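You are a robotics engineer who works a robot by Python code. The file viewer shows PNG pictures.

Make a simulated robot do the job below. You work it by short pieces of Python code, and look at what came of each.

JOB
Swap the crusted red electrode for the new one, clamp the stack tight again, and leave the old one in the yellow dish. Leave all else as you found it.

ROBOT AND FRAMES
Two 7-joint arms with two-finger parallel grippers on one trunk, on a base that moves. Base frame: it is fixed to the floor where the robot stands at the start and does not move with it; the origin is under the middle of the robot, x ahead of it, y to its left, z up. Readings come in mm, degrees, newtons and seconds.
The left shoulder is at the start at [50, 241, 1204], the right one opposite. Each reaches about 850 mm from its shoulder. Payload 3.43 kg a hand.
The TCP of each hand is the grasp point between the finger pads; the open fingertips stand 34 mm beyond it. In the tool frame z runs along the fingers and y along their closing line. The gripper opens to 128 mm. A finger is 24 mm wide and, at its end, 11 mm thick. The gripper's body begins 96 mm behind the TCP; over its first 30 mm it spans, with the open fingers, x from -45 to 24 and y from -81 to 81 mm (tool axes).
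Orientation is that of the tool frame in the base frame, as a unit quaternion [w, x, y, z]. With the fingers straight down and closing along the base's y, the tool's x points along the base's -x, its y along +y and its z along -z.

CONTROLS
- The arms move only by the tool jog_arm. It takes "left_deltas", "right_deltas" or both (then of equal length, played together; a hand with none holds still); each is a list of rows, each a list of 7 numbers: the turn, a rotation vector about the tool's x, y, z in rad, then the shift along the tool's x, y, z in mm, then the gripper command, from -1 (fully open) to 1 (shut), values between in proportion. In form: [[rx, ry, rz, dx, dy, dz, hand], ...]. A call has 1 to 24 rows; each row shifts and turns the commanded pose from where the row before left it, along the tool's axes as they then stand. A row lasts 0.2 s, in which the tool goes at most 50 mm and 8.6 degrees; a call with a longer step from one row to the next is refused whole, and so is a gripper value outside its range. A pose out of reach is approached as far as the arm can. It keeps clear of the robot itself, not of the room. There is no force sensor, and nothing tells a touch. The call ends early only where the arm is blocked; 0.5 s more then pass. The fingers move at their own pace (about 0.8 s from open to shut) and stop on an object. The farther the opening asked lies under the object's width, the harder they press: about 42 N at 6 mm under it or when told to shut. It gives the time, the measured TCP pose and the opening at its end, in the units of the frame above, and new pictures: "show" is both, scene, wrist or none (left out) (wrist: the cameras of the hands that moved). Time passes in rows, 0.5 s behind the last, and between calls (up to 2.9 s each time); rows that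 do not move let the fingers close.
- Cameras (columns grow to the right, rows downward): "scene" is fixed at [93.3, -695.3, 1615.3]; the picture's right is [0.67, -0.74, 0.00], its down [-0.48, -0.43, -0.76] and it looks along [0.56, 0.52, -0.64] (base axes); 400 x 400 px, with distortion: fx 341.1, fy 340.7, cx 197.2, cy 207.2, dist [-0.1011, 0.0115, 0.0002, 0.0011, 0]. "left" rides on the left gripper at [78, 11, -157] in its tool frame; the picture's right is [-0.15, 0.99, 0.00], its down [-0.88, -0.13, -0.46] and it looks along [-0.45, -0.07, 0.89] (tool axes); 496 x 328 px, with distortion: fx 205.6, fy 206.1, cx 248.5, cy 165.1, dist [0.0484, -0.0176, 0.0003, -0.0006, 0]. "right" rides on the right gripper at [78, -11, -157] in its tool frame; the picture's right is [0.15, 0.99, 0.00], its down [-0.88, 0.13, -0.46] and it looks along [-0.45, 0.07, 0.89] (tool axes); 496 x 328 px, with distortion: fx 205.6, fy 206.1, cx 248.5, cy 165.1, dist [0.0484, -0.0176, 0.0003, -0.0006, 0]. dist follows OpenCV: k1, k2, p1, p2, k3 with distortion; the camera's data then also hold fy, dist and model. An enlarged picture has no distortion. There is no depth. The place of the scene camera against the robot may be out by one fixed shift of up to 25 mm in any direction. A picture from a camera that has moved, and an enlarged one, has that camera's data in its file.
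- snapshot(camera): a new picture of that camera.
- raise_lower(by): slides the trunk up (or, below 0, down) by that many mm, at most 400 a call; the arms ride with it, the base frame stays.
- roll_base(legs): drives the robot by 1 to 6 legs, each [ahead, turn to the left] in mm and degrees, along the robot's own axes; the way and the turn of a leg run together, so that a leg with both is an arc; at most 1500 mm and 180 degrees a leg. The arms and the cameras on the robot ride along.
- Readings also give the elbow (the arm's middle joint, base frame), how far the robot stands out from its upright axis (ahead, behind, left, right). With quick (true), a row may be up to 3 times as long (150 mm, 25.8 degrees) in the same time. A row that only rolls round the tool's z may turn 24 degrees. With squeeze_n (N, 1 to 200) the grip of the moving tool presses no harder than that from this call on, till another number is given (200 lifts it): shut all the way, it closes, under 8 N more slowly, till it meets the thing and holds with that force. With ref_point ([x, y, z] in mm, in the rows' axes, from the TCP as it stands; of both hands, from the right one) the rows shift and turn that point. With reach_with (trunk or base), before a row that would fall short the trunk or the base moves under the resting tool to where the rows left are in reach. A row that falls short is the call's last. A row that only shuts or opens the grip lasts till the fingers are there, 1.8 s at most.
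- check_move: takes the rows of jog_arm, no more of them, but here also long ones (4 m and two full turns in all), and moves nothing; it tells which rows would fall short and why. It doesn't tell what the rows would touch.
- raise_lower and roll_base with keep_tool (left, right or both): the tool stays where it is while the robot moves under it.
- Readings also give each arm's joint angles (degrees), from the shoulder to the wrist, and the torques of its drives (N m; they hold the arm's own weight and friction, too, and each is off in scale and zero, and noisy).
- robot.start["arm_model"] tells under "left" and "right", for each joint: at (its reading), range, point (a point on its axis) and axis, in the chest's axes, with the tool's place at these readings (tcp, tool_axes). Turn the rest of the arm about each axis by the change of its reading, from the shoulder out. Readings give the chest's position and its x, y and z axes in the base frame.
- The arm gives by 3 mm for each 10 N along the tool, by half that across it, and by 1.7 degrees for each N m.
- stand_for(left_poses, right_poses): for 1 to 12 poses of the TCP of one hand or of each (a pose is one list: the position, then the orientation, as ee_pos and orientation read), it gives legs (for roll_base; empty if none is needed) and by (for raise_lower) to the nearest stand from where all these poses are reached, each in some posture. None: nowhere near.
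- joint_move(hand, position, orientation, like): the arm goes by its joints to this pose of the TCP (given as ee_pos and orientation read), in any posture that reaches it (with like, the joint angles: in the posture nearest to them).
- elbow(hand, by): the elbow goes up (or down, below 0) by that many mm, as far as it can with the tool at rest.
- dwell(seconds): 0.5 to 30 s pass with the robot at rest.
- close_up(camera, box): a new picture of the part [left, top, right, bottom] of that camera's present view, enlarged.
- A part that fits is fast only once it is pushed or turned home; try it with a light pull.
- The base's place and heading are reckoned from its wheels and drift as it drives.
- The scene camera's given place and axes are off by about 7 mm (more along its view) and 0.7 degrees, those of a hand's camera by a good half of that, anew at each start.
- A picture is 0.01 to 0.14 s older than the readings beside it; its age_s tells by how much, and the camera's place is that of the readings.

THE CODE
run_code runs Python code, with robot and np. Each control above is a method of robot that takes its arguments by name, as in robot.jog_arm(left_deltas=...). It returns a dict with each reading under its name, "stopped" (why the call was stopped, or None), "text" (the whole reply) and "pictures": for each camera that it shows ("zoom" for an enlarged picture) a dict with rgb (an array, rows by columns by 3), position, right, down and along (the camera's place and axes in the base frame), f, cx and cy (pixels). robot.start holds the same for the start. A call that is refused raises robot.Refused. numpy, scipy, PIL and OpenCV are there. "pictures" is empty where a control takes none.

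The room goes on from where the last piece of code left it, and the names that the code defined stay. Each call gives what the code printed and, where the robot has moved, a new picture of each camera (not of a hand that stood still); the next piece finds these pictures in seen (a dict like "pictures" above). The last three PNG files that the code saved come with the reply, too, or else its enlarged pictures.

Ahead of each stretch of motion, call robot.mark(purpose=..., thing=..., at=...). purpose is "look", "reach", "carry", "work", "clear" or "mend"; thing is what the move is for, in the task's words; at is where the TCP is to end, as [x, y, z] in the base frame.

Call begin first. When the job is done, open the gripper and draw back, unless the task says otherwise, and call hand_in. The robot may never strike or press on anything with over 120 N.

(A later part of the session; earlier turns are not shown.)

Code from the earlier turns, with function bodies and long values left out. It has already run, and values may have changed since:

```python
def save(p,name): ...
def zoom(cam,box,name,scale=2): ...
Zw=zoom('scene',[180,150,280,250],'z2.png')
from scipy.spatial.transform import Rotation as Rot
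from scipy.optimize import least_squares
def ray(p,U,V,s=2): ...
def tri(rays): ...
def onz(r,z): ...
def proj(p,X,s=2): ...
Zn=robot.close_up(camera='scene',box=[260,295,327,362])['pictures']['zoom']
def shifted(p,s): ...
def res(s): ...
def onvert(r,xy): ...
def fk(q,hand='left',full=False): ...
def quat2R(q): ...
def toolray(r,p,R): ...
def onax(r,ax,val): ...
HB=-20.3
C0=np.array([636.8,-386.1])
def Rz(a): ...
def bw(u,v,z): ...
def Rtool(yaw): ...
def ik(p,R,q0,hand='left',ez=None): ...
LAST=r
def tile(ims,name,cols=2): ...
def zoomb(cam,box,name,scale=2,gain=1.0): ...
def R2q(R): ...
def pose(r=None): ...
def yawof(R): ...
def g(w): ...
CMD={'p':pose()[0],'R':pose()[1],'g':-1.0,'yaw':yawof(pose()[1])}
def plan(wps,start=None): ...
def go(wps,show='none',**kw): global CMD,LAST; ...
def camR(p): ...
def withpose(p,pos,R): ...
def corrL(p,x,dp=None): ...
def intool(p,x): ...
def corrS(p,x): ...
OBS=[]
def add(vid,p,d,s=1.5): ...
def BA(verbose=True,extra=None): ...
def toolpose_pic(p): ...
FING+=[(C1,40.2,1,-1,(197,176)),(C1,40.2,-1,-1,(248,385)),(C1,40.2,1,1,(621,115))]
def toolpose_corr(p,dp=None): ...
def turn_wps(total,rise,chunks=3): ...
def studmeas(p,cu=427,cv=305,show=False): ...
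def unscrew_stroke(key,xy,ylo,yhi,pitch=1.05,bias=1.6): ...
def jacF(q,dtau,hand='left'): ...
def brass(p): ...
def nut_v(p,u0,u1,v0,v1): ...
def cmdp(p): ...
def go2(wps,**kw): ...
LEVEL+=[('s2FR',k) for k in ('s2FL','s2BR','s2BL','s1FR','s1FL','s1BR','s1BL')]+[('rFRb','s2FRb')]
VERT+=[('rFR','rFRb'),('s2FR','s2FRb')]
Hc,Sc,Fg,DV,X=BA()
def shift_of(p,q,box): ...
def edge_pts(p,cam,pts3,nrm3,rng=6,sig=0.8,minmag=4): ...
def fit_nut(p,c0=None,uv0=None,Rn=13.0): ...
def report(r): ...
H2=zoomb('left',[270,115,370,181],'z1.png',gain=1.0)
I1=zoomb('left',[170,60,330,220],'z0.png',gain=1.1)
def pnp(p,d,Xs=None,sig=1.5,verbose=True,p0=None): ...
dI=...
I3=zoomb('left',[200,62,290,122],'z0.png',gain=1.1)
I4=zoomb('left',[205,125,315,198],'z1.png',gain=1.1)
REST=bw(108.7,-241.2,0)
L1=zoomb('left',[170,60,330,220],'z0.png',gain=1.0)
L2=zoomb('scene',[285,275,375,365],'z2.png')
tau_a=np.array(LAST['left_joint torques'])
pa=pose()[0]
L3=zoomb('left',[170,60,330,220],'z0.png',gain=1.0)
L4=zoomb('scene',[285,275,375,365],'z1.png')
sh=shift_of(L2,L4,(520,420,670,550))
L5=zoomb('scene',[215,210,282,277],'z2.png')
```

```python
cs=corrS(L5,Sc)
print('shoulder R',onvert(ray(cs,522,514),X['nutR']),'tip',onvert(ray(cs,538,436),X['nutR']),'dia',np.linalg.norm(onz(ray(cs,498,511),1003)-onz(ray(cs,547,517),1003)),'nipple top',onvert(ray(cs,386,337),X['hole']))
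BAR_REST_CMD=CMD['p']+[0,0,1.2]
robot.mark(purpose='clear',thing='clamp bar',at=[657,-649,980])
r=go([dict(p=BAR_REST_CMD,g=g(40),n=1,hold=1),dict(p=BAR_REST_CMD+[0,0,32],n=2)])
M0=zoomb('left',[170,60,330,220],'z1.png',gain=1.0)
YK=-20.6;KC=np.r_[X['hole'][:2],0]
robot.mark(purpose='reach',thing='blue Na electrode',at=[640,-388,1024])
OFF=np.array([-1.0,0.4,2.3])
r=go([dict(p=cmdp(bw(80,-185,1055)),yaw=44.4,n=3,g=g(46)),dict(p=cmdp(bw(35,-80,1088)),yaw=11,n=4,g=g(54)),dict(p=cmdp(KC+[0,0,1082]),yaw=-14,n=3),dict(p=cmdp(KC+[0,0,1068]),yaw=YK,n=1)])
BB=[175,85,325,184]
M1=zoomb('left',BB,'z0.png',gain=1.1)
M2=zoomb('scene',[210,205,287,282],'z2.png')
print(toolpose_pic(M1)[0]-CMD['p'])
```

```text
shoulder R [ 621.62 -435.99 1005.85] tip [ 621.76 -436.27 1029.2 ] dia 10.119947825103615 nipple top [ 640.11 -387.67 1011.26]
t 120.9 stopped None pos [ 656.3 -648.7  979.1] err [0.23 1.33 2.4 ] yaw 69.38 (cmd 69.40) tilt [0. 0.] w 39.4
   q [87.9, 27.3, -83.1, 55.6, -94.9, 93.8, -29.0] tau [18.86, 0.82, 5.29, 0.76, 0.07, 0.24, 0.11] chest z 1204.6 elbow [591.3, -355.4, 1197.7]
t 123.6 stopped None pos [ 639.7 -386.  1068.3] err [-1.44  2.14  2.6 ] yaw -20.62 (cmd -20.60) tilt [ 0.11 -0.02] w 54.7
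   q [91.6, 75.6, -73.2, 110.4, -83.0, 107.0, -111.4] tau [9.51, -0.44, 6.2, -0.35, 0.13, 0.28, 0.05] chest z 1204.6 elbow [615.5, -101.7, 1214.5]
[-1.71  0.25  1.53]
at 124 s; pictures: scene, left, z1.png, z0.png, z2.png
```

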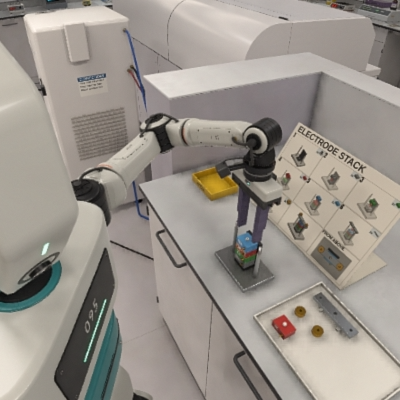

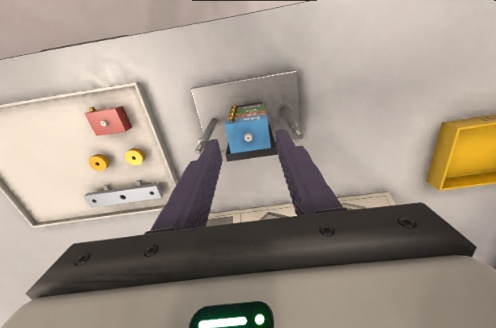

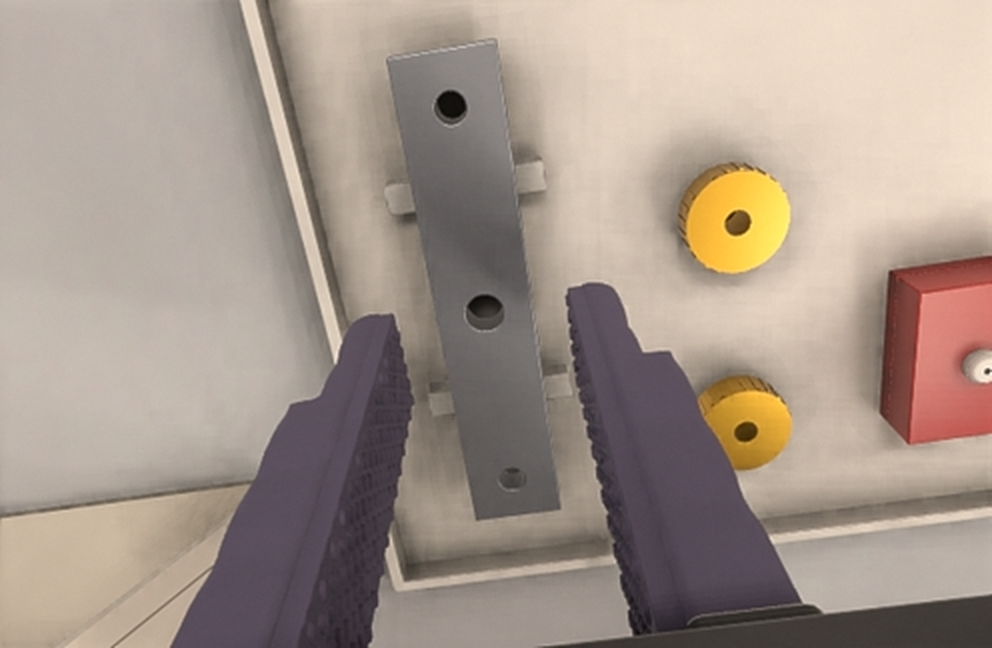

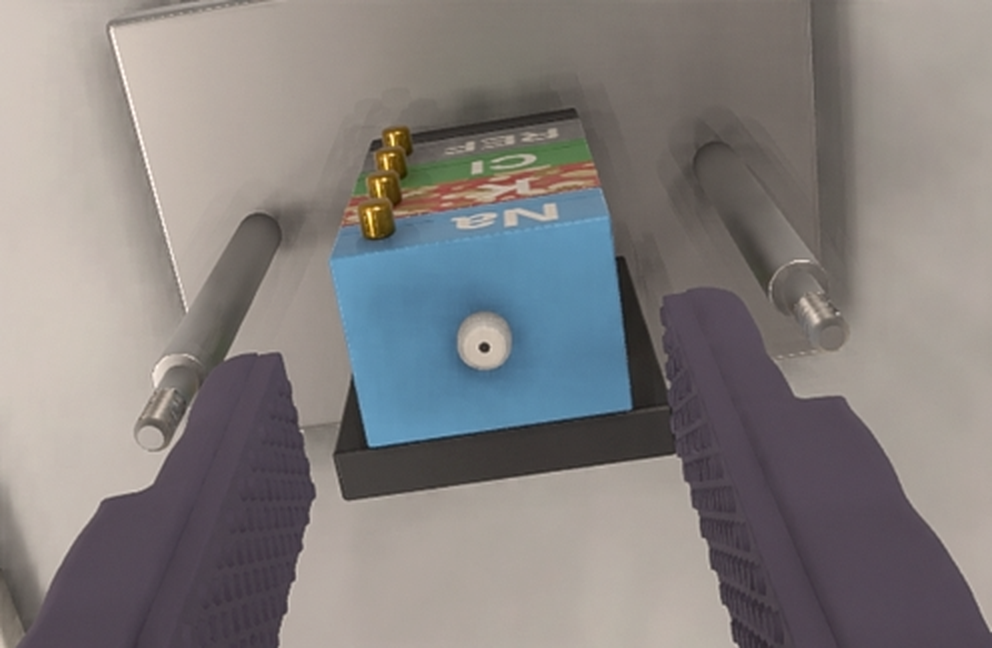

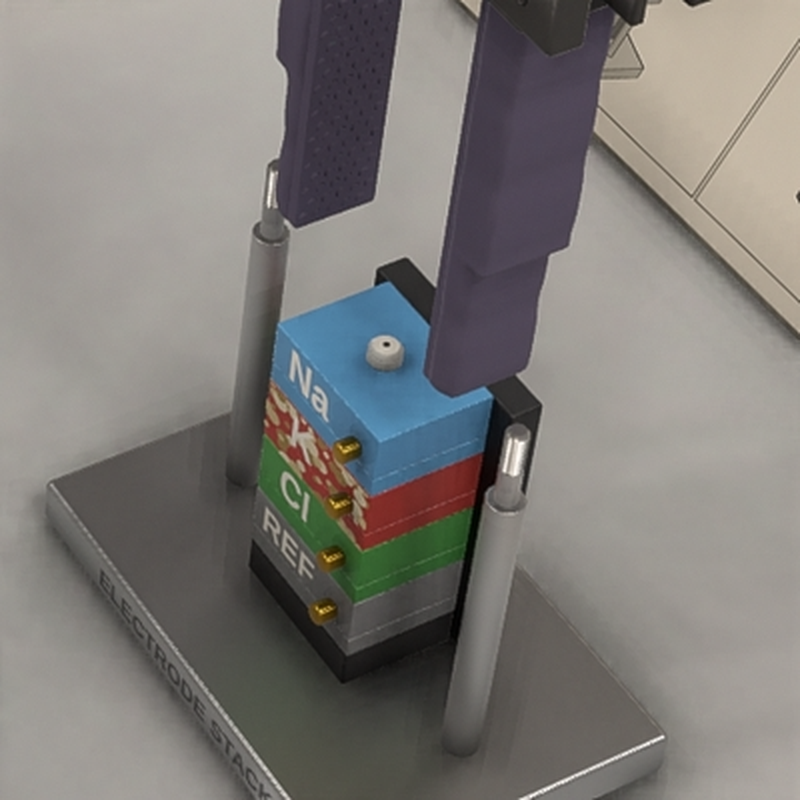

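```python
M3=zoomb('left',[396,100,496,200],'z0.png',gain=1.0)
M4=zoomb('left',[60,85,180,215],'z1.png',gain=1.0)
M5=zoomb('scene',[180,150,247,217],'z2.png')
add('v5',M1,dict(naFR=(331,262),naFL=(610,220),naBR=(369,447),naBL=(631,410),nipNa=(484,347),stR=(152,433),stL=(828,333),wallBR=(345,499),wallFR=(335,454),plFR=(110,26),blkFL=(576,109)),1.5)
add('S',L5,dict(naBL=(391,266),naBR=(508,397),nipNa=(386,337),stR=(538,436),stL=(262,129),wallBR=(565,406),wallFL=(374,251)),2)
add('v6',I1,{k:v for k,v in dI.items() if k not in ('naFR','barFRt','barBRt','barFLt','hole')},2)
add('v6',I3,dict(stR=(422,313),wallBR=(188,569),wallFR=(287,555),plBR=(37,50),naFR=(667,577)),2)
add('v6',I4,dict(stL=(452,588),nipNa=(387,138),naFL=(548,274),wallFL=(286,353)),2)
add('v7',H2,dict(rFR=(703,238),rBR=(385,127),rFL=(481,628),rFRb=(628,173),nipR=(451,416)),2)
add('S',Zn,dict(nipR=(292,331)),2)
LEVEL+=[('naFL','naBR'),('naFL','naBL'),('stR','stL')]
VERT+=[('stR','nutR'),('stL','nutL')]
import inspect
_src_sig=(0.35,0.08)
def BA(verbose=True,sp=0.8,sr=0.15):
    names=sorted({o[2] for o in OBS});vids=sorted({o[0] for o in OBS if o[0]!='S'})
    X0=[]
    for n in names:
        rs=[ray(corrS(o[1],Sc) if o[0]=='S' else corrL(o[1],Hc),*o[3]) for o in OBS if o[2]==n]
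        X0.append(tri(rs)[0] if len(rs)>1 else onz(rs[0],923))
    x0=np.r_[Hc,Sc,Fg,np.zeros(6*len(vids)),np.ravel(X0)]
    def unpack(x): return x[:6],x[6:12],x[12:15],dict(zip(vids,x[15:15+6*len(vids)].reshape(-1,6))),dict(zip(names,x[15+6*len(vids):].reshape(-1,3)))
    def f(x):
        h,s,fg,dv,X=unpack(x);e=[];cache={}
        for vid,p,n,uv,sg in OBS:
            if id(p) not in cache: cache[id(p)]=corrS(p,s) if vid=='S' else corrL(p,h,dv[vid])
            e+=list((proj(cache[id(p)],X[n])-uv)/sg)
        for p,Wd,sx,sy,uv in FING:
            e+=list((proj(intool(p,h),[sx*fg[0],sy*(Wd/2+fg[2]),34+fg[1]])-uv)/2)
        e+=list(h[:3]/4)+list(h[3:]/0.4)+list(s[:3]/15)+list(s[3:]/0.6)+[(fg[0]-12)/1,fg[1]/1,fg[2]/0.7]
        for v in vids: e+=list(dv[v][:3]/sp)+list(dv[v][3:]/sr)
        for a,b in LEVEL:
            if a in X and b in X: e.append((X[a][2]-X[b][2])/0.15)
        for a,b in VERT:
            if a in X and b in X: e+=list((X[a][:2]-X[b][:2])/0.2)
        return np.array(e)
    sol=least_squares(f,x0,loss='soft_l1',f_scale=2,max_nfev=15)
    h,s,fg,dv,X=unpack(sol.x)
    if verbose:
        cov=np.linalg.pinv(sol.jac.T@sol.jac);sd=np.sqrt(np.diag(cov))
        print('hand',h,'sd',sd[:6],'\nscene',s,'finger',fg,'rms',np.sqrt(np.mean(sol.fun**2)))
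        for v in vids: print(v,dv[v])
        for i,n in enumerate(names): print(n,X[n],'uv',Rz(-HB)[:2,:2]@(X[n][:2]-C0))
        for i,o in enumerate(OBS):
            if np.abs(sol.fun[2*i:2*i+2]).max()>2: print('  big',o[0],o[2],sol.fun[2*i:2*i+2]*o[4])
    return h,s,fg,dv,X
Hc_old=Hc.copy();X_old=dict(X)
Hc,Sc,Fg,DV,X=BA()
pt,Rt=toolpose_corr(M1,DV['v5']);print(pt,pt-CMD['p'],yawof(Rt),np.degrees(Rt[:2,2]))
for k in ('naFR','naFL','naBR','naBL','nipNa','stR','stL','wallFR'): print(k,Rt.T@(X[k]-pt))
```

```text
hand [ 1.11  0.78  4.1  -0.29  0.05  0.28] sd [0.43 0.63 1.02 0.13 0.11 0.07] 
scene [-1.12 -4.71  9.24 -0.16 -0.71 -0.36] finger [11.62 -0.14  0.44] rms 29.902028616449524
v0 [-0.02 -0.04 -0.17 -0.01  0.1  -0.01]
v1 [-0.49 -0.09 -0.13 -0.02  0.08  0.03]
v2 [ 0.48  0.31 -0.3   0.    0.01  0.01]
v3 [-0.79 -0.28 -0.25  0.01  0.04 -0.03]
v4 [-0.08 -0.19  0.41  0.04  0.01 -0.04]
v5 [-0.02 -0.24  0.53 -0.06 -0.02 -0.04]
v6 [ 0.95 -0.21 -0.11 -0.08 -0.15  0.01]
v7 [ 0.09  0.27 -0.13  0.06 -0.07 -0.05]
barBRt [ 709.94 -415.15  925.56] uv [78.68 -1.87]
barFLb [ 652.03 -322.05 1005.67] uv [-7.94 65.35]
barFLt [ 652.03 -322.07 1014.65] uv [-7.93 65.34]
barFRb [ 605.31 -443.71 1005.7 ] uv [ -9.55 -64.96]
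barFRt [ 605.07 -443.99 1015.16] uv [ -9.68 -65.3 ]
blkFL [ 632.45 -360.88  914.59] uv [-12.82  22.14]
blkFR [ 617.28 -403.27  914.58] uv [-12.35 -22.88]
hole [ 639.95 -387.69 1015.1 ] uv [ 3.5 -0.4]
naBL [ 663.26 -372.84 1007.03] uv [20.22 21.62]
naBR [ 647.06 -415.17 1007.08] uv [ 19.71 -23.7 ]
naFL [ 631.98 -360.9  1007.08] uv [-13.26  21.96]
naFR [ 616.09 -403.28 1007.12] uv [-13.46 -23.29]
nipNa [ 639.32 -388.03 1012.51] uv [ 3.04 -0.94]
nipR [ 545.72 -572.49  928.35] uv [ -20.76 -206.41]
nutL [ 657.34 -339.59 1033.01] uv [ 3.13 50.75]
nutR [ 621.31 -436.12 1032.92] uv [  2.83 -52.29]
plBL [ 709.02 -335.84  920.15] uv [50.3 72.2]
plBR [ 659.19 -473.45  914.5 ] uv [ 51.3  -74.16]
plFL [ 620.04 -301.47  915.24] uv [-45.08  73.56]
plFR [ 568.08 -439.51  914.52] uv [-45.92 -73.94]
rBL [ 569.66 -557.23  923.09] uv [  -3.6 -183.8]
rBR [ 553.51 -599.64  923.08] uv [  -4.03 -229.18]
rFL [ 537.87 -545.51  923.11] uv [ -37.48 -183.84]
rFR [ 522.44 -588.07  923.15] uv [ -37.19 -229.1 ]
rFRb [ 522.48 -588.11  904.06] uv [ -37.13 -229.13]
s1BL [ 686.13 -625.65  910.76] uv [ 129.37 -207.56]
s1BR [ 683.69 -632.82  910.75] uv [ 129.57 -215.13]
s1FL [ 647.22 -611.58  910.77] uv [  88.   -207.86]
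s1FR [ 644.88 -618.14  910.72] uv [  88.08 -214.82]
s2BL [ 665.13 -681.78  910.77] uv [ 129.15 -267.48]
s2BR [ 662.57 -688.57  910.78] uv [ 129.11 -274.75]
s2FL [ 626.63 -667.35  910.77] uv [  88.03 -267.31]
s2FR [ 624.02 -674.34  910.76] uv [  88.02 -274.77]
s2FRb [ 624.03 -674.41  904.07] uv [  88.05 -274.83]
stL [ 657.25 -339.54 1030.17] uv [ 3.03 50.77]
stR [ 621.21 -436.17 1030.14] uv [  2.74 -52.37]
tip2 [ 645.91 -447.15 1049.11] uv [ 29.73 -54.1 ]
tip3 [ 642.48 -445.96 1020.55] uv [ 26.1  -54.18]
trBL [ 728.99 -577.57  912.75] uv [ 152.89 -147.59]
trFL [ 525.22 -501.87  912.73] uv [ -64.48 -147.29]
wallBL [ 675.1  -369.57 1005.24] uv [30.19 28.79]
wallBR [ 654.59 -424.82 1005.2 ] uv [ 30.12 -30.14]
wallFL [ 666.39 -366.5  1005.25] uv [20.95 28.65]
wallFR [ 646.03 -421.74 1005.28] uv [ 21.02 -30.22]
  big S hole [0.2  4.09]
  big S barBRt [ 1.24 -5.56]
  big S plFL [ 1.07 -5.81]
[ 639.44 -388.33 1067.83] [-1.7  -0.19  2.13] -20.77750948235856 [ 0.12 -0.08]
naFR [ 16.67 -22.23  60.67]
naFL [16.85 23.03 60.69]
naBR [-16.5  -22.36  60.8 ]
naBL [-16.63  22.97  60.82]
nipNa [ 0.35  0.26 55.32]
stR [  0.17 -51.18  37.72]
stL [ 0.75 51.96 37.62]
wallFR [-17.86 -28.87  62.6 ]
at 124 s; pictures: z0.png, z1.png, z2.png
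```

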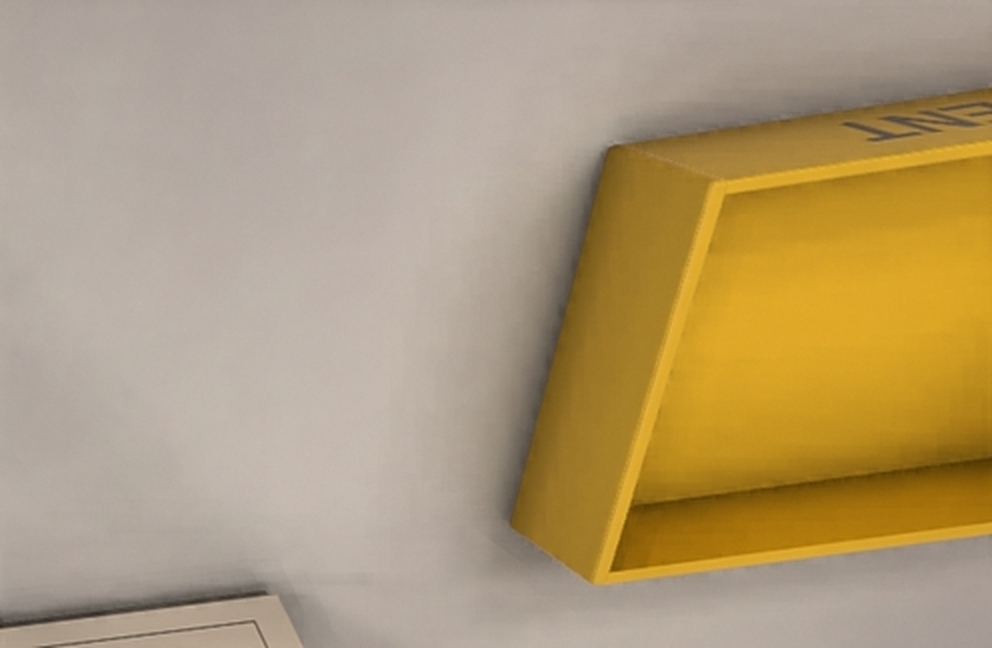

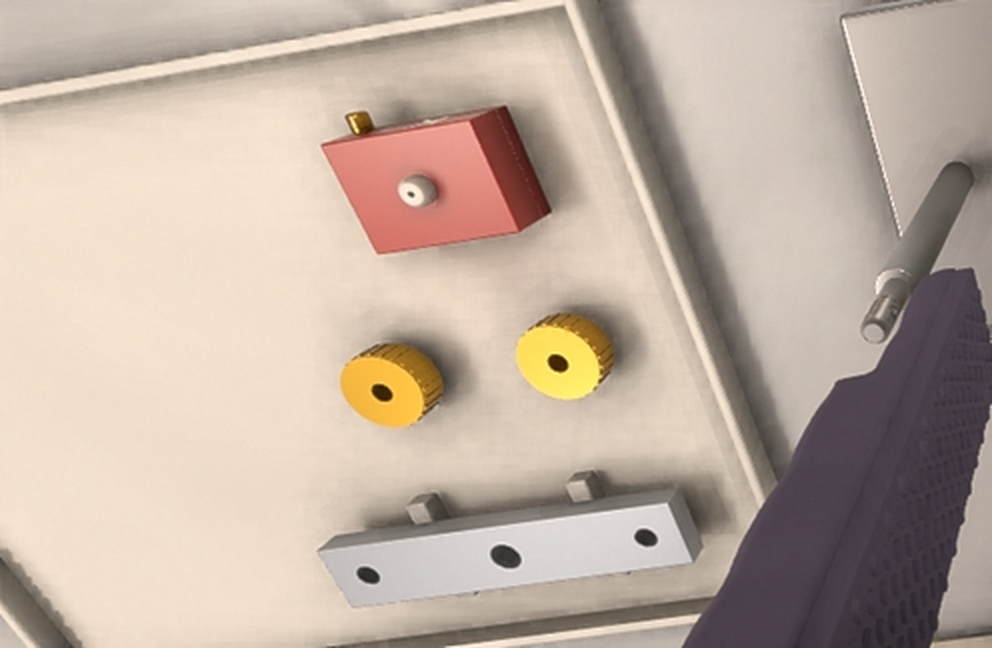

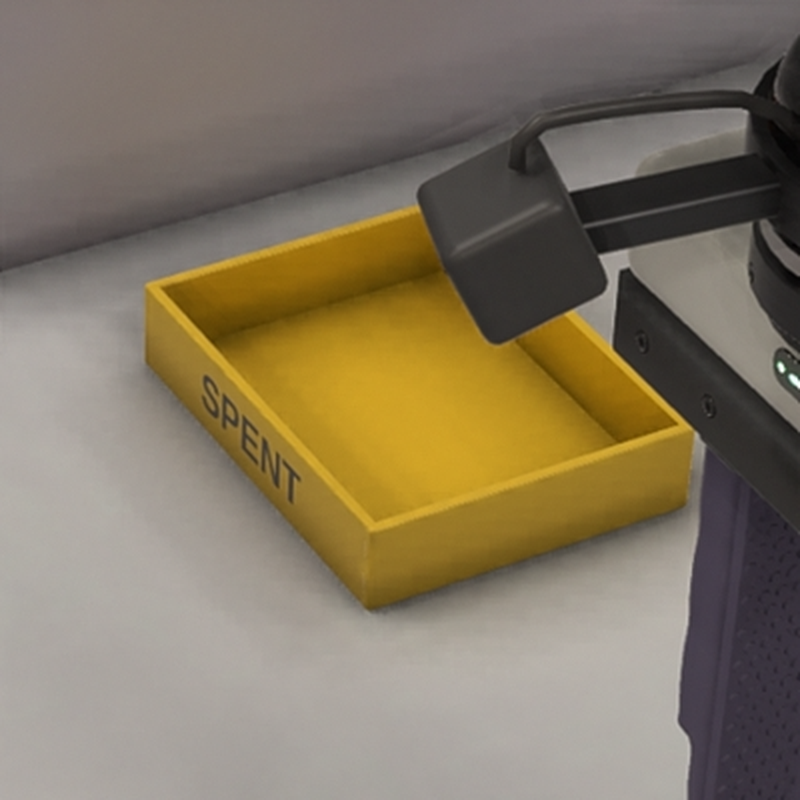

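```python
add('v5',M3,dict(dFR=(710,180),dBR=(594,584),dFRb=(610,147)),2)
add('S',M5,dict(dFR=(371,531),dBR=(693,429),dFRb=(370,609),dFL=(146,284)),2)
add('S',Zw,dict(dBL=(301,133)),2)
add('v5',M4,dict(rFR=(321,145),rFL=(470,120),rBR=(378,253),rBL=(519,232),nipR=(410,194)),2)
LEVEL+=[('dFR','dBR'),('dFR','dFL'),('dFR','dBL')];VERT+=[('dFR','dFRb')]
XINIT=dict(X_old)
_tri=tri
def BA(verbose=True,sp=0.8,sr=0.15):
    names=sorted({o[2] for o in OBS});vids=sorted({o[0] for o in OBS if o[0]!='S'})
    X0=[]
    for n in names:
        rs=[ray(corrS(o[1],Sc) if o[0]=='S' else corrL(o[1],Hc),*o[3]) for o in OBS if o[2]==n]
        X0.append(XINIT[n] if n in XINIT else tri(rs)[0] if len(rs)>1 else onz(rs[0],928))
    x0=np.r_[Hc,Sc,Fg,np.zeros(6*len(vids)),np.ravel(X0)]
    def unpack(x): return x[:6],x[6:12],x[12:15],dict(zip(vids,x[15:15+6*len(vids)].reshape(-1,6))),dict(zip(names,x[15+6*len(vids):].reshape(-1,3)))
    def f(x):
        h,s,fg,dv,X=unpack(x);e=[];cache={}
        for vid,p,n,uv,sg in OBS:
            if id(p) not in cache: cache[id(p)]=corrS(p,s) if vid=='S' else corrL(p,h,dv[vid])
            e+=list((proj(cache[id(p)],X[n])-uv)/sg)
        for p,Wd,sx,sy,uv in FING:
            e+=list((proj(intool(p,h),[sx*fg[0],sy*(Wd/2+fg[2]),34+fg[1]])-uv)/2)
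        e+=list(h[:3]/4)+list(h[3:]/0.4)+list(s[:3]/15)+list(s[3:]/0.6)+[(fg[0]-12)/1,fg[1]/1,fg[2]/0.7]
        for v in vids: e+=list(dv[v][:3]/sp)+list(dv[v][3:]/sr)
        for a,b in LEVEL:
            if a in X and b in X: e.append((X[a][2]-X[b][2])/0.15)
        for a,b in VERT:
            if a in X and b in X: e+=list((X[a][:2]-X[b][:2])/0.2)
        return np.array(e)
    sol=least_squares(f,x0,max_nfev=20)
    h,s,fg,dv,X=unpack(sol.x)
    if verbose:
        cov=np.linalg.pinv(sol.jac.T@sol.jac);sd=np.sqrt(np.diag(cov))
        print('hand',h,'sd',sd[:6],'\nscene',s,'finger',fg,'rms',np.sqrt(np.mean(sol.fun**2)))
        for v in vids: print(v,dv[v])
        for i,n in enumerate(names): print(n,X[n],'uv',Rz(-HB)[:2,:2]@(X[n][:2]-C0))
        for i,o in enumerate(OBS):
            if np.abs(sol.fun[2*i:2*i+2]).max()>2: print('  big',o[0],o[2],sol.fun[2*i:2*i+2]*o[4])
    return h,s,fg,dv,X
Hc,Sc,Fg,DV,X=BA();XINIT=dict(X)
pt,Rt=toolpose_corr(M1,DV['v5']);print(pt,pt-CMD['p'],yawof(Rt),np.degrees(Rt[:2,2]))
for k in ('naFR','naFL','naBR','naBL','nipNa','stR','stL','wallFR'): print(k,Rt.T@(X[k]-pt))
```

```text
hand [ 1.34  0.68  3.97 -0.33 -0.01  0.26] sd [0.37 0.6  0.99 0.12 0.1  0.06] 
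scene [-2.17 -3.15  8.43 -0.25 -0.79 -0.41] finger [11.6  -0.17  0.46] rms 0.5220894351319754
v0 [-0.11  0.07 -0.06 -0.05  0.05  0.05]
v1 [-0.57 -0.18 -0.63 -0.02  0.09  0.11]
v2 [ 0.54  0.68  0.1  -0.03  0.01 -0.05]
v3 [-0.96 -0.15 -0.11  0.02  0.03 -0.  ]
v4 [-0.09 -0.17  0.45  0.03  0.02 -0.04]
v5 [ 0.05 -0.25  0.75  0.01  0.05 -0.04]
v6 [ 1.02 -0.49 -0.26 -0.05 -0.12 -0.01]
v7 [ 0.13  0.51 -0.25  0.03 -0.04 -0.04]
barBRt [ 628.13 -452.66 1016.02] uv [ 14.97 -65.43]
barFLb [ 650.51 -322.72 1006.67] uv [-9.13 64.2 ]
barFLt [ 650.47 -322.76 1016.02] uv [-9.16 64.15]
barFRb [ 604.89 -443.59 1006.63] uv [ -9.99 -64.99]
barFRt [ 604.84 -443.73 1016.05] uv [ -9.98 -65.14]
blkFL [ 632.2  -360.88  914.56] uv [-13.06  22.06]
blkFR [ 617.01 -403.36  914.58] uv [-12.57 -23.06]
dBL [946.5  -43.13 931.92] uv [171.47 429.11]
dBR [ 899.14 -173.04  931.92] uv [172.13 290.84]
dFL [845.52  -6.78 931.92] uv [ 64.16 428.18]
dFR [ 797.74 -137.04  931.92] uv [ 64.53 289.43]
dFRb [ 797.78 -137.08  904.77] uv [ 64.59 289.4 ]
hole [ 639.58 -387.64 1016.03] uv [ 3.14 -0.48]
naBL [ 663.28 -372.69 1006.57] uv [20.19 21.77]
naBR [ 647.12 -415.12 1006.6 ] uv [ 19.75 -23.63]
naFL [ 632.01 -360.81 1006.59] uv [-13.27  22.06]
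naFR [ 616.07 -403.28 1006.63] uv [-13.48 -23.31]
nipNa [ 639.51 -387.94 1011.64] uv [ 3.18 -0.79]
nipR [ 545.64 -572.39  928.32] uv [ -20.87 -206.35]
nutL [ 657.62 -339.28 1032.14] uv [ 3.29 51.14]
nutR [ 621.27 -436.31 1032.11] uv [  2.86 -52.47]
plBL [ 711.16 -335.25  914.54] uv [52.1  73.49]
plBR [ 659.25 -473.55  914.5 ] uv [ 51.39 -74.23]
plFL [ 618.7  -302.29  914.54] uv [-46.05  72.32]
plFR [ 567.85 -439.45  914.53] uv [-46.16 -73.96]
rBL [ 569.31 -557.2   923.03] uv [  -3.94 -183.88]
rBR [ 553.42 -599.48  922.98] uv [  -4.17 -229.06]
rFL [ 537.84 -545.4   923.03] uv [ -37.54 -183.74]
rFR [ 522.34 -587.94  923.06] uv [ -37.32 -229.01]
rFRb [ 522.38 -587.95  903.84] uv [ -37.29 -229.01]
s1BL [ 686.26 -625.51  910.56] uv [ 129.44 -207.38]
s1BR [ 683.68 -632.74  910.56] uv [ 129.53 -215.05]
s1FL [ 647.34 -611.49  910.56] uv [  88.08 -207.73]
s1FR [ 644.81 -618.15  910.53] uv [  88.02 -214.86]
s2BL [ 665.27 -681.76  910.56] uv [ 129.28 -267.42]
s2BR [ 662.74 -688.55  910.56] uv [ 129.26 -274.67]
s2FL [ 626.67 -667.3   910.56] uv [  88.06 -267.25]
s2FR [ 624.05 -674.31  910.56] uv [  88.03 -274.73]
s2FRb [ 624.06 -674.37  903.85] uv [  88.07 -274.79]
stL [ 657.55 -339.2  1029.27] uv [ 3.19 51.19]
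stR [ 621.24 -436.29 1029.25] uv [  2.82 -52.47]
tip2 [ 645.95 -447.18 1048.78] uv [ 29.77 -54.11]
tip3 [ 642.41 -445.85 1020.66] uv [ 25.99 -54.1 ]
trBL [ 728.99 -577.52  912.96] uv [ 152.88 -147.55]
trFL [ 525.   -501.92  912.95] uv [ -64.67 -147.42]
wallBL [ 675.26 -369.45 1004.46] uv [30.29 28.96]
wallBR [ 654.69 -424.92 1004.44] uv [ 30.25 -30.2 ]
wallFL [ 666.69 -366.32 1004.44] uv [21.17 28.92]
wallFR [ 646.08 -421.84 1004.51] uv [ 21.1 -30.3]
[ 639.32 -388.16 1067.91] [-1.82 -0.03  2.21] -20.778150224804868 [ 0.05 -0.01]
naFR [ 16.43 -22.39  61.27]
naFL [16.6  22.98 61.31]
naBR [-16.8  -22.44  61.33]
naBL [-16.86  22.96  61.37]
nipNa [-0.05  0.27 56.28]
stR [ -0.13 -51.42  38.66]
stL [ 0.37 52.24 38.65]
wallFR [-18.21 -29.09  63.41]
at 124 s; pictures: none, as the robot has not moved
```

```python
cs=corrS(L5,Sc);cFR=X['naFR']
print([round(onvert(ray(cs,*uv),cFR)[2],1) for uv in [(339,727),(343,694),(352,634),(360,572),(371,511),(378,449)]])
OFF=np.array([-1.6,0.0,2.2])
r=go([dict(p=CMD['p']+CMD['R']@[-0.15,0.35,20],n=2),dict(p=CMD['p']+CMD['R']@[-0.15,0.35,43.2],n=3)])
N1=zoomb('left',BB,'z0.png',gain=1.1)
N2=zoomb('scene',[210,205,287,282],'z2.png')
```

```text
[np.float64(916.0), np.float64(927.3), np.float64(947.4), np.float64(967.6), np.float64(987.0), np.float64(1006.0)]
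t 124.9 stopped None pos [ 641.3 -386.2 1024.5] err [-0.11  1.66  2.  ] yaw -20.62 (cmd -20.60) tilt [0.02 0.11] w 54.7
   q [86.4, 77.4, -75.4, 112.4, -86.5, 100.5, -111.9] tau [8.98, 1.93, 6.3, 0.07, 0.11, 0.17, 0.1] chest z 1204.6 elbow [616.1, -93.5, 1205.9]
at 125 s; pictures: scene, left, z0.png, z2.png
```

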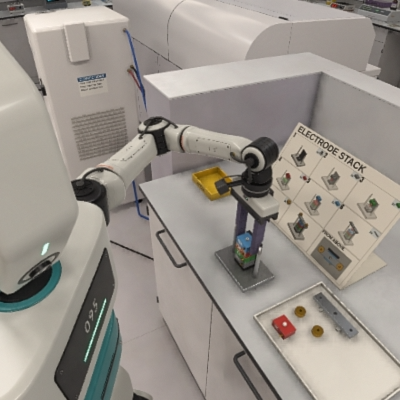

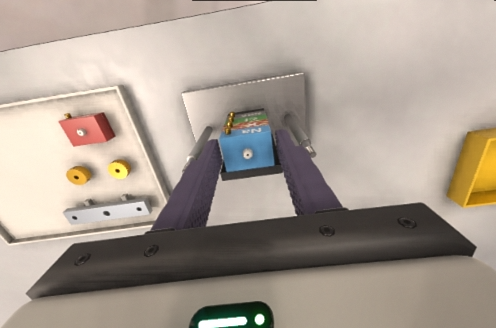

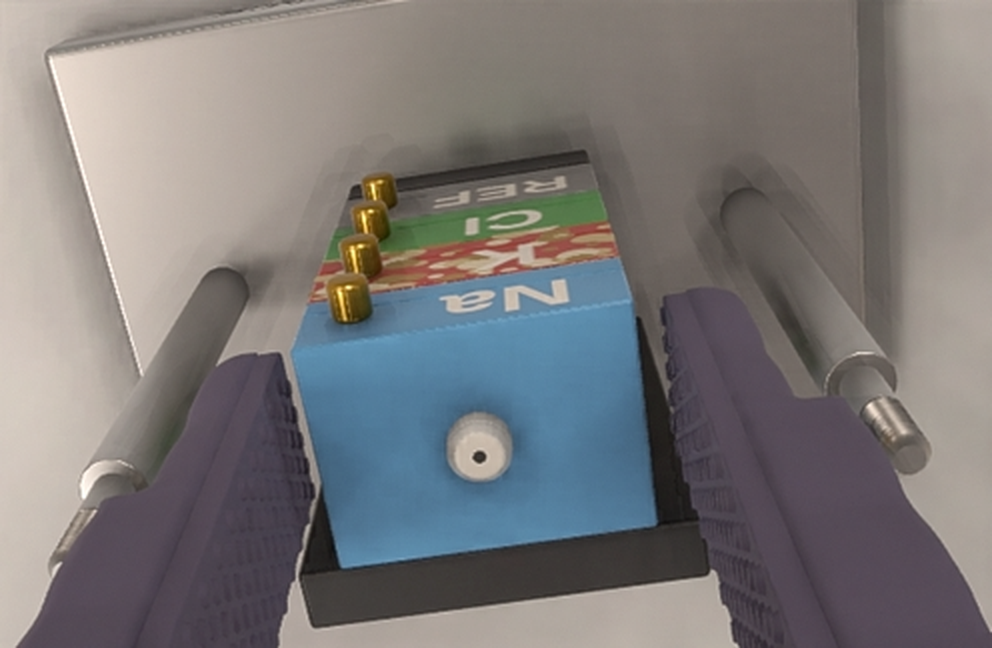

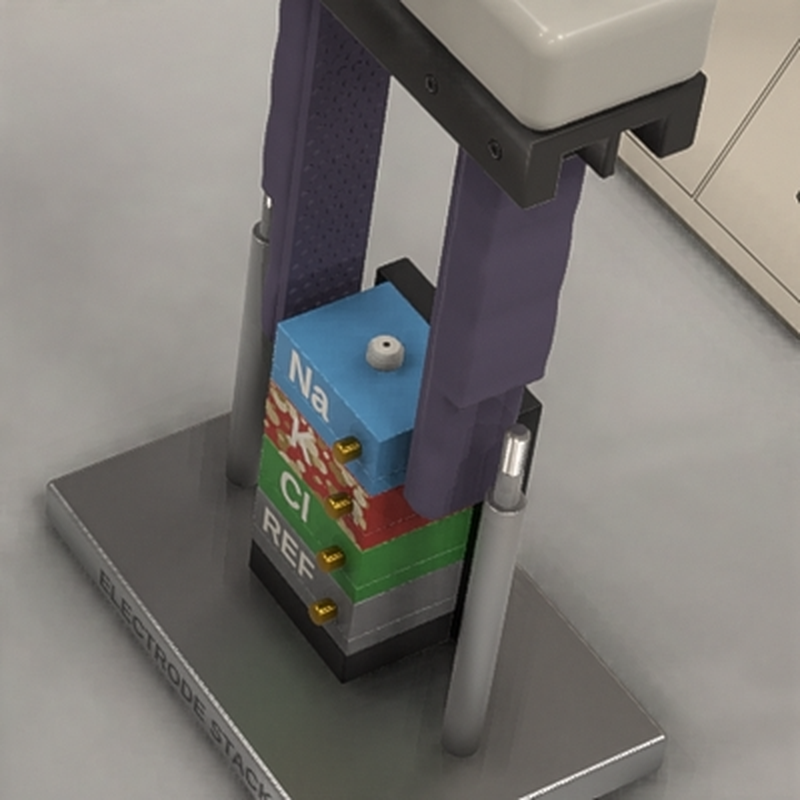

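```python
BW_,BL_,NIPH=33.3,45.35,5.05
def blockpts(x):
    R=Rot.from_euler('zy',[x[3],x[4] if len(x)>4 else 0],degrees=True).as_matrix()
    loc=dict(FR=[BW_/2,-BL_/2,0],FL=[BW_/2,BL_/2,0],BR=[-BW_/2,-BL_/2,0],BL=[-BW_/2,BL_/2,0],nip=[0,0,-NIPH])
    return {k:x[:3]+R@np.array(v) for k,v in loc.items()},R
def dot(p,uv,rad=8):
    a=np.asarray(p['rgb']).astype(float).mean(2);u,v=(np.array(uv)+.5)/2-.5
    for it in range(2):
        yy,xx=np.mgrid[:a.shape[0],:a.shape[1]];m=(xx-u)**2+(yy-v)**2<=(rad if it==0 else 6)**2
        bg=np.percentile(a[m],70);w=np.clip(bg*0.8-a,0,None)*m;u,v=(w*xx).sum()/w.sum(),(w*yy).sum()/w.sum()
    return np.array([(u+.5)*2-.5,(v+.5)*2-.5])
def fit_block(p,d,verbose=True):
    cam=intool(p,Hc);d=dict(d)
    if 'nip' in d: d['nip']=dot(p,d['nip'])
    f=lambda x:np.concatenate([(proj(cam,blockpts(x)[0][k])-uv)/(0.5 if k=='nip' else 1.2) for k,uv in d.items()])
    s=least_squares(f,np.r_[0,0,20,0.])
    if verbose: print('block in tool',s.x,'res',np.round(s.fun,1),'nip',d.get('nip'))
    return s.x
fit_block(N1,dict(FR=(293,353),FL=(633,303),BR=(340,568),BL=(656,525),nip=(479,457)))
r=go([dict(g=1.0,n=1,hold=1)])
N3=zoomb('left',BB,'z0.png',gain=1.1);BLUE_SEAT_CMD=CMD['p'].copy();BLUE_SEAT_READ=pose()[0]
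N3s=robot.close_up(camera='scene',box=[215,210,282,277])['pictures']['zoom'];N3f=robot.snapshot(camera='left')['pictures']['left']
print(dot(N3,(479,457)))
SPOT_B=bw(-15,-305,0)
robot.mark(purpose='carry',thing='blue Na electrode to the tray',at=[SPOT_B[0],SPOT_B[1],941])
tau_a=np.array(LAST['left_joint torques'])
r=go([dict(p=CMD['p']+[0,0,9],n=4)])
print('force',jacF(LAST['left_joint angles'],np.array(LAST['left_joint torques'])-tau_a))
N4=zoomb('left',BB,'z1.png',gain=1.1);print(dot(N4,(479,457)))
N5=zoomb('scene',[215,210,282,277],'z2.png')
```

```text
block in tool [ 0.46 -0.27 17.29  0.09] res [-0.8 -1.3 -1.  -0.4  1.2 -0.2 -0.6  0.9  0.5  0.5] nip [479.11 456.67]
t 126.1 stopped None pos [ 641.8 -386.  1024.7] err [0.39 1.86 2.2 ] yaw -20.62 (cmd -20.60) tilt [ 0.11 -0.02] w 45.1
   q [86.4, 77.4, -75.3, 112.4, -86.5, 100.6, -111.9] tau [9.54, 1.23, 6.16, 0.12, 0.08, 0.19, 0.11] chest z 1204.6 elbow [616.1, -93.5, 1205.9]
[480.85 454.45]
t 127.3 stopped None pos [ 641.1 -386.3 1033.1] err [-0.31  1.56  1.6 ] yaw -20.62 (cmd -20.60) tilt [-0.11  0.02] w 45.1
   q [87.2, 77.0, -74.6, 111.8, -85.8, 102.0, -111.9] tau [9.93, 0.85, 6.62, -0.19, -0.09, 0.05, 0.09] chest z 1204.6 elbow [614.9, -92.9, 1206.3]
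force [ 1.52 -0.11  0.52]
[480.86 454.46]
at 127 s; pictures: scene, left, z0.png, z1.png, z2.png
```

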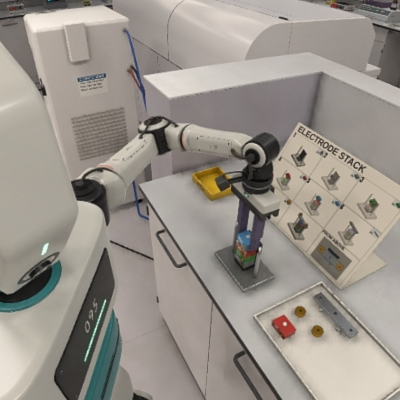

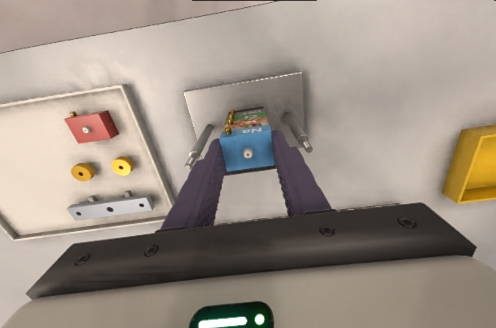

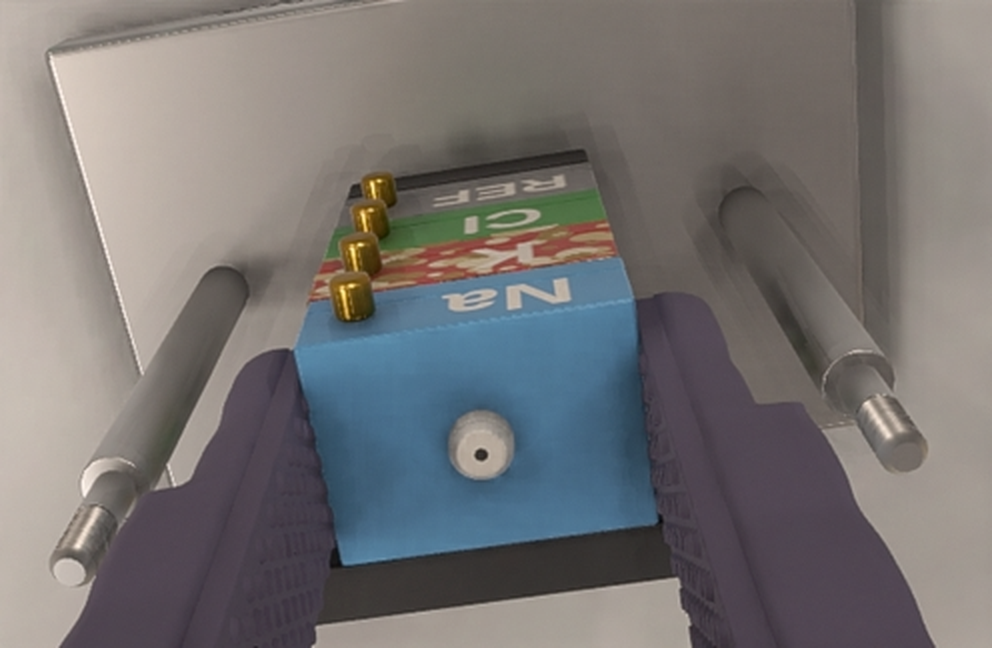

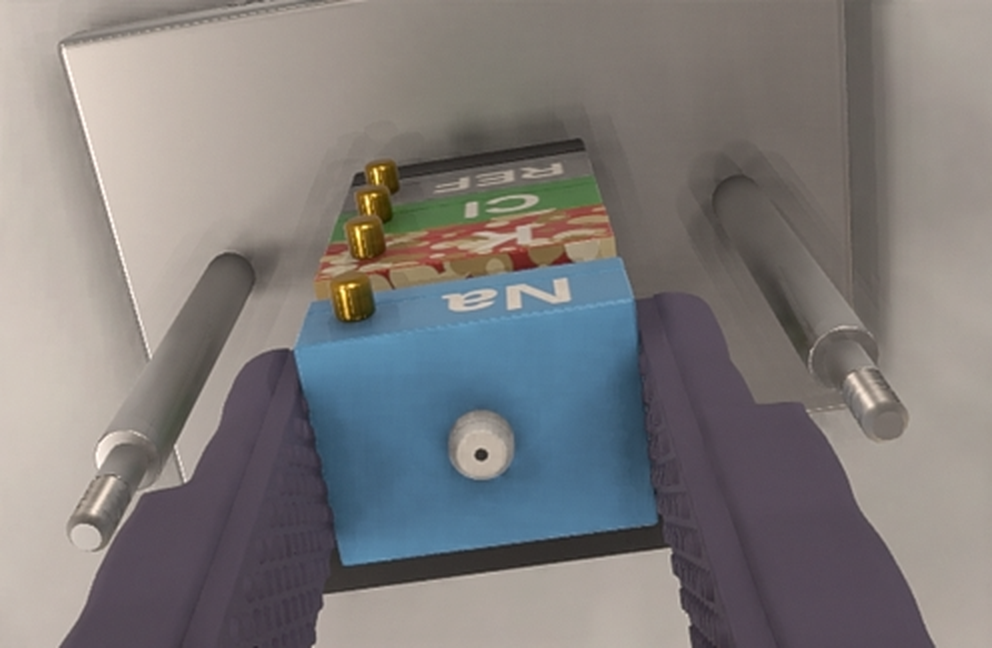

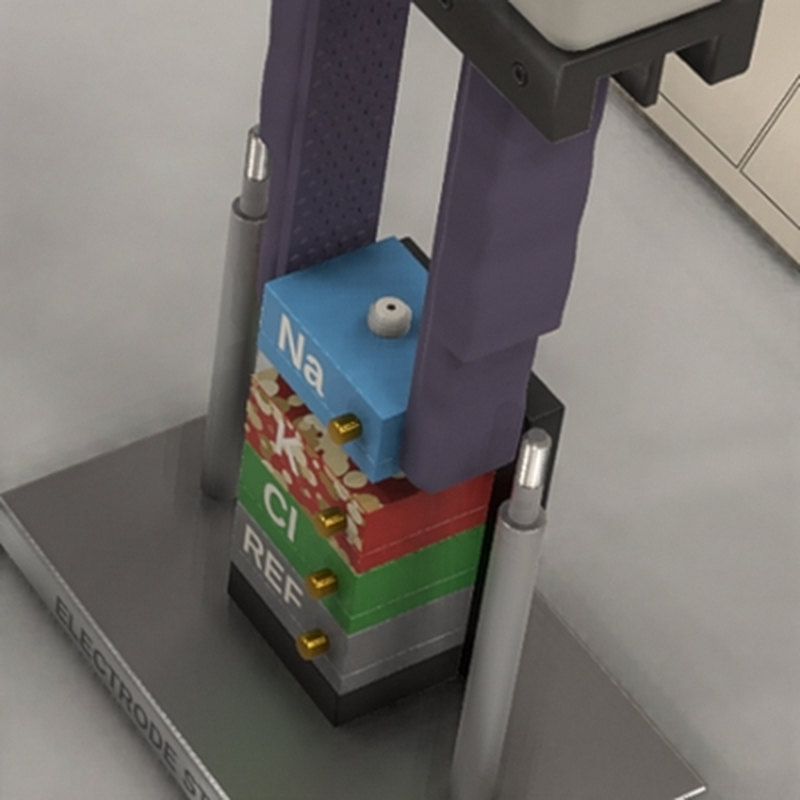

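```python
N4f=robot.snapshot(camera='left')['pictures']['left'];BLUE_UP_CMD=CMD['p'].copy()
r=go([dict(p=CMD['p']+CMD['R']@[2,0,-22],n=2),dict(p=cmdp(bw(-8,-4,1084)),n=1),dict(p=cmdp(bw(-15,-110,1084)),n=3),dict(p=cmdp(bw(-15,-230,1050)),n=3),dict(p=cmdp(bw(-15,-298,985)),n=3),dict(p=cmdp(bw(-15,-305,950)),n=2)])
O1=zoomb('left',[175,60,420,222],'z0.png',gain=1.0)
O2=zoomb('scene',[215,210,282,277],'z2.png')
O3=zoomb('left',[290,100,390,166],'z1.png',gain=1.0)
print(toolpose_pic(O1)[0]-CMD['p'])
```

```text
t 130.6 stopped None pos [ 518.9 -664.4  949.4] err [0.38 2.55 1.6 ] yaw -20.62 (cmd -20.60) tilt [ 0.09 -0.13] w 45.1
   q [84.4, 23.6, -84.8, 76.1, -95.8, 91.6, -94.9] tau [17.93, 0.94, 6.56, 0.95, 0.11, 0.18, 0.13] chest z 1206.0 elbow [579.3, -369.4, 1179.8]
[-0.69  2.5   0.94]
at 131 s; pictures: scene, left, z0.png, z2.png, z1.png
```

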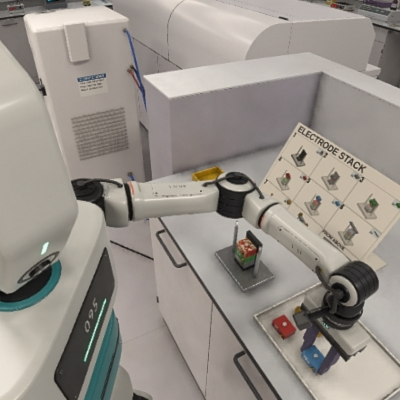

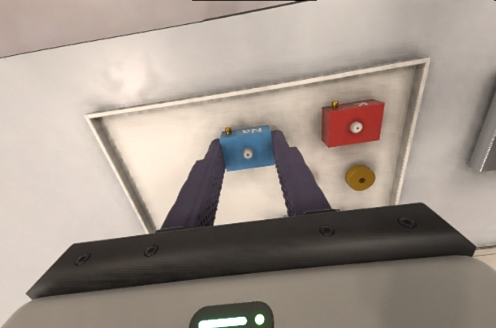

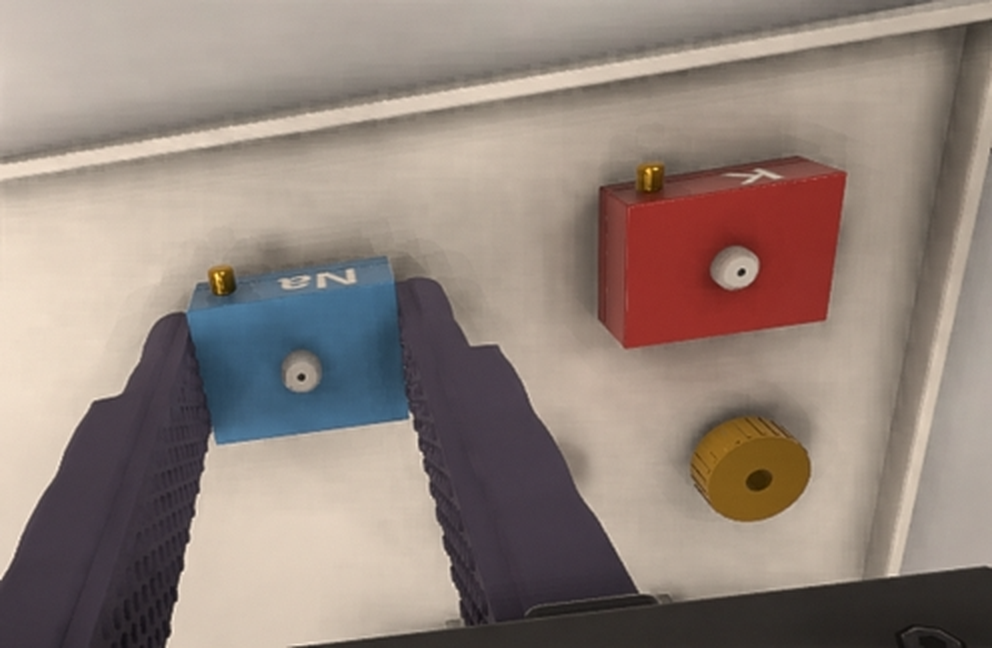

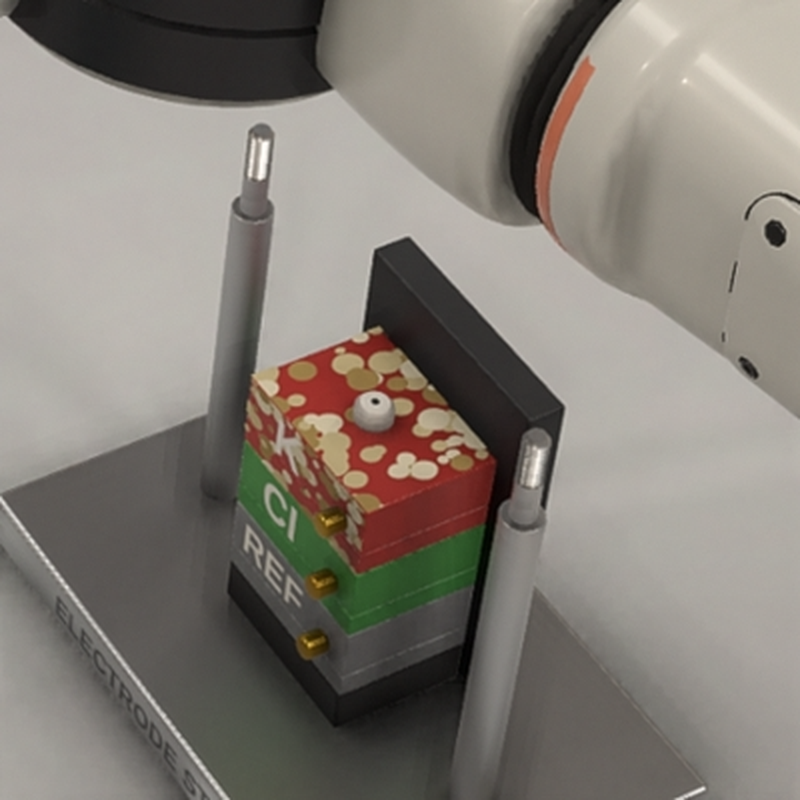

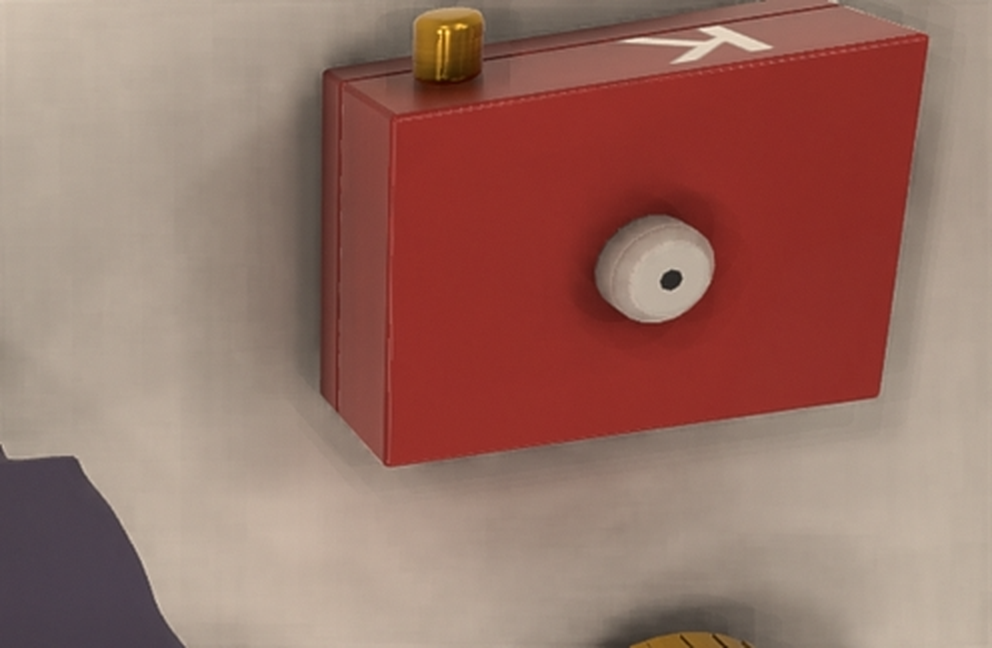

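```python
xr=fit_block(O3,dict(FR=(393,116),FL=(929,35),BR=(387,467),BL=(879,397),nip=(671,279)))
gap=xr[2]-17.3;print('gap',gap)
assert 6<gap<12
tau_a=np.array(LAST['left_joint torques']);pa=pose()[0]
r=go([dict(p=CMD['p']+[0,0,-gap+3],n=1),dict(p=CMD['p']+[0,0,-gap-1.0],n=2)])
O4=zoomb('left',BB,'z0.png');O5=zoomb('left',[290,100,390,166],'z1.png',gain=1.0)
print('force',jacF(LAST['left_joint angles'],np.array(LAST['left_joint torques'])-tau_a),pose()[0]-pa,dot(O4,(481,454)))
O6=zoomb('scene',[285,330,352,397],'z2.png')
```

```text
block in tool [ 7.23 96.96 25.6  -0.25] res [ 0.6  1.8  1.1  0.7 -0.8 -0.   0.6  0.1 -0.7 -1.1] nip [670.98 279.63]
gap 8.30072054131898
t 131.5 stopped None pos [ 518.6 -666.3  940.4] err [0.08 0.65 1.9 ] yaw -20.62 (cmd -20.60) tilt [ 0.09 -0.13] w 45.1
   q [83.6, 23.5, -85.2, 75.8, -96.3, 90.8, -95.0] tau [16.15, -0.18, 5.61, 0.4, 0.02, 0.09, 0.05] chest z 1206.0 elbow [578.9, -372.0, 1173.8]
force [ 1.56 -1.82 -4.61] [-0.3 -1.9 -9. ] [480.91 454.58]
at 132 s; pictures: scene, left, z0.png, z1.png, z2.png
```

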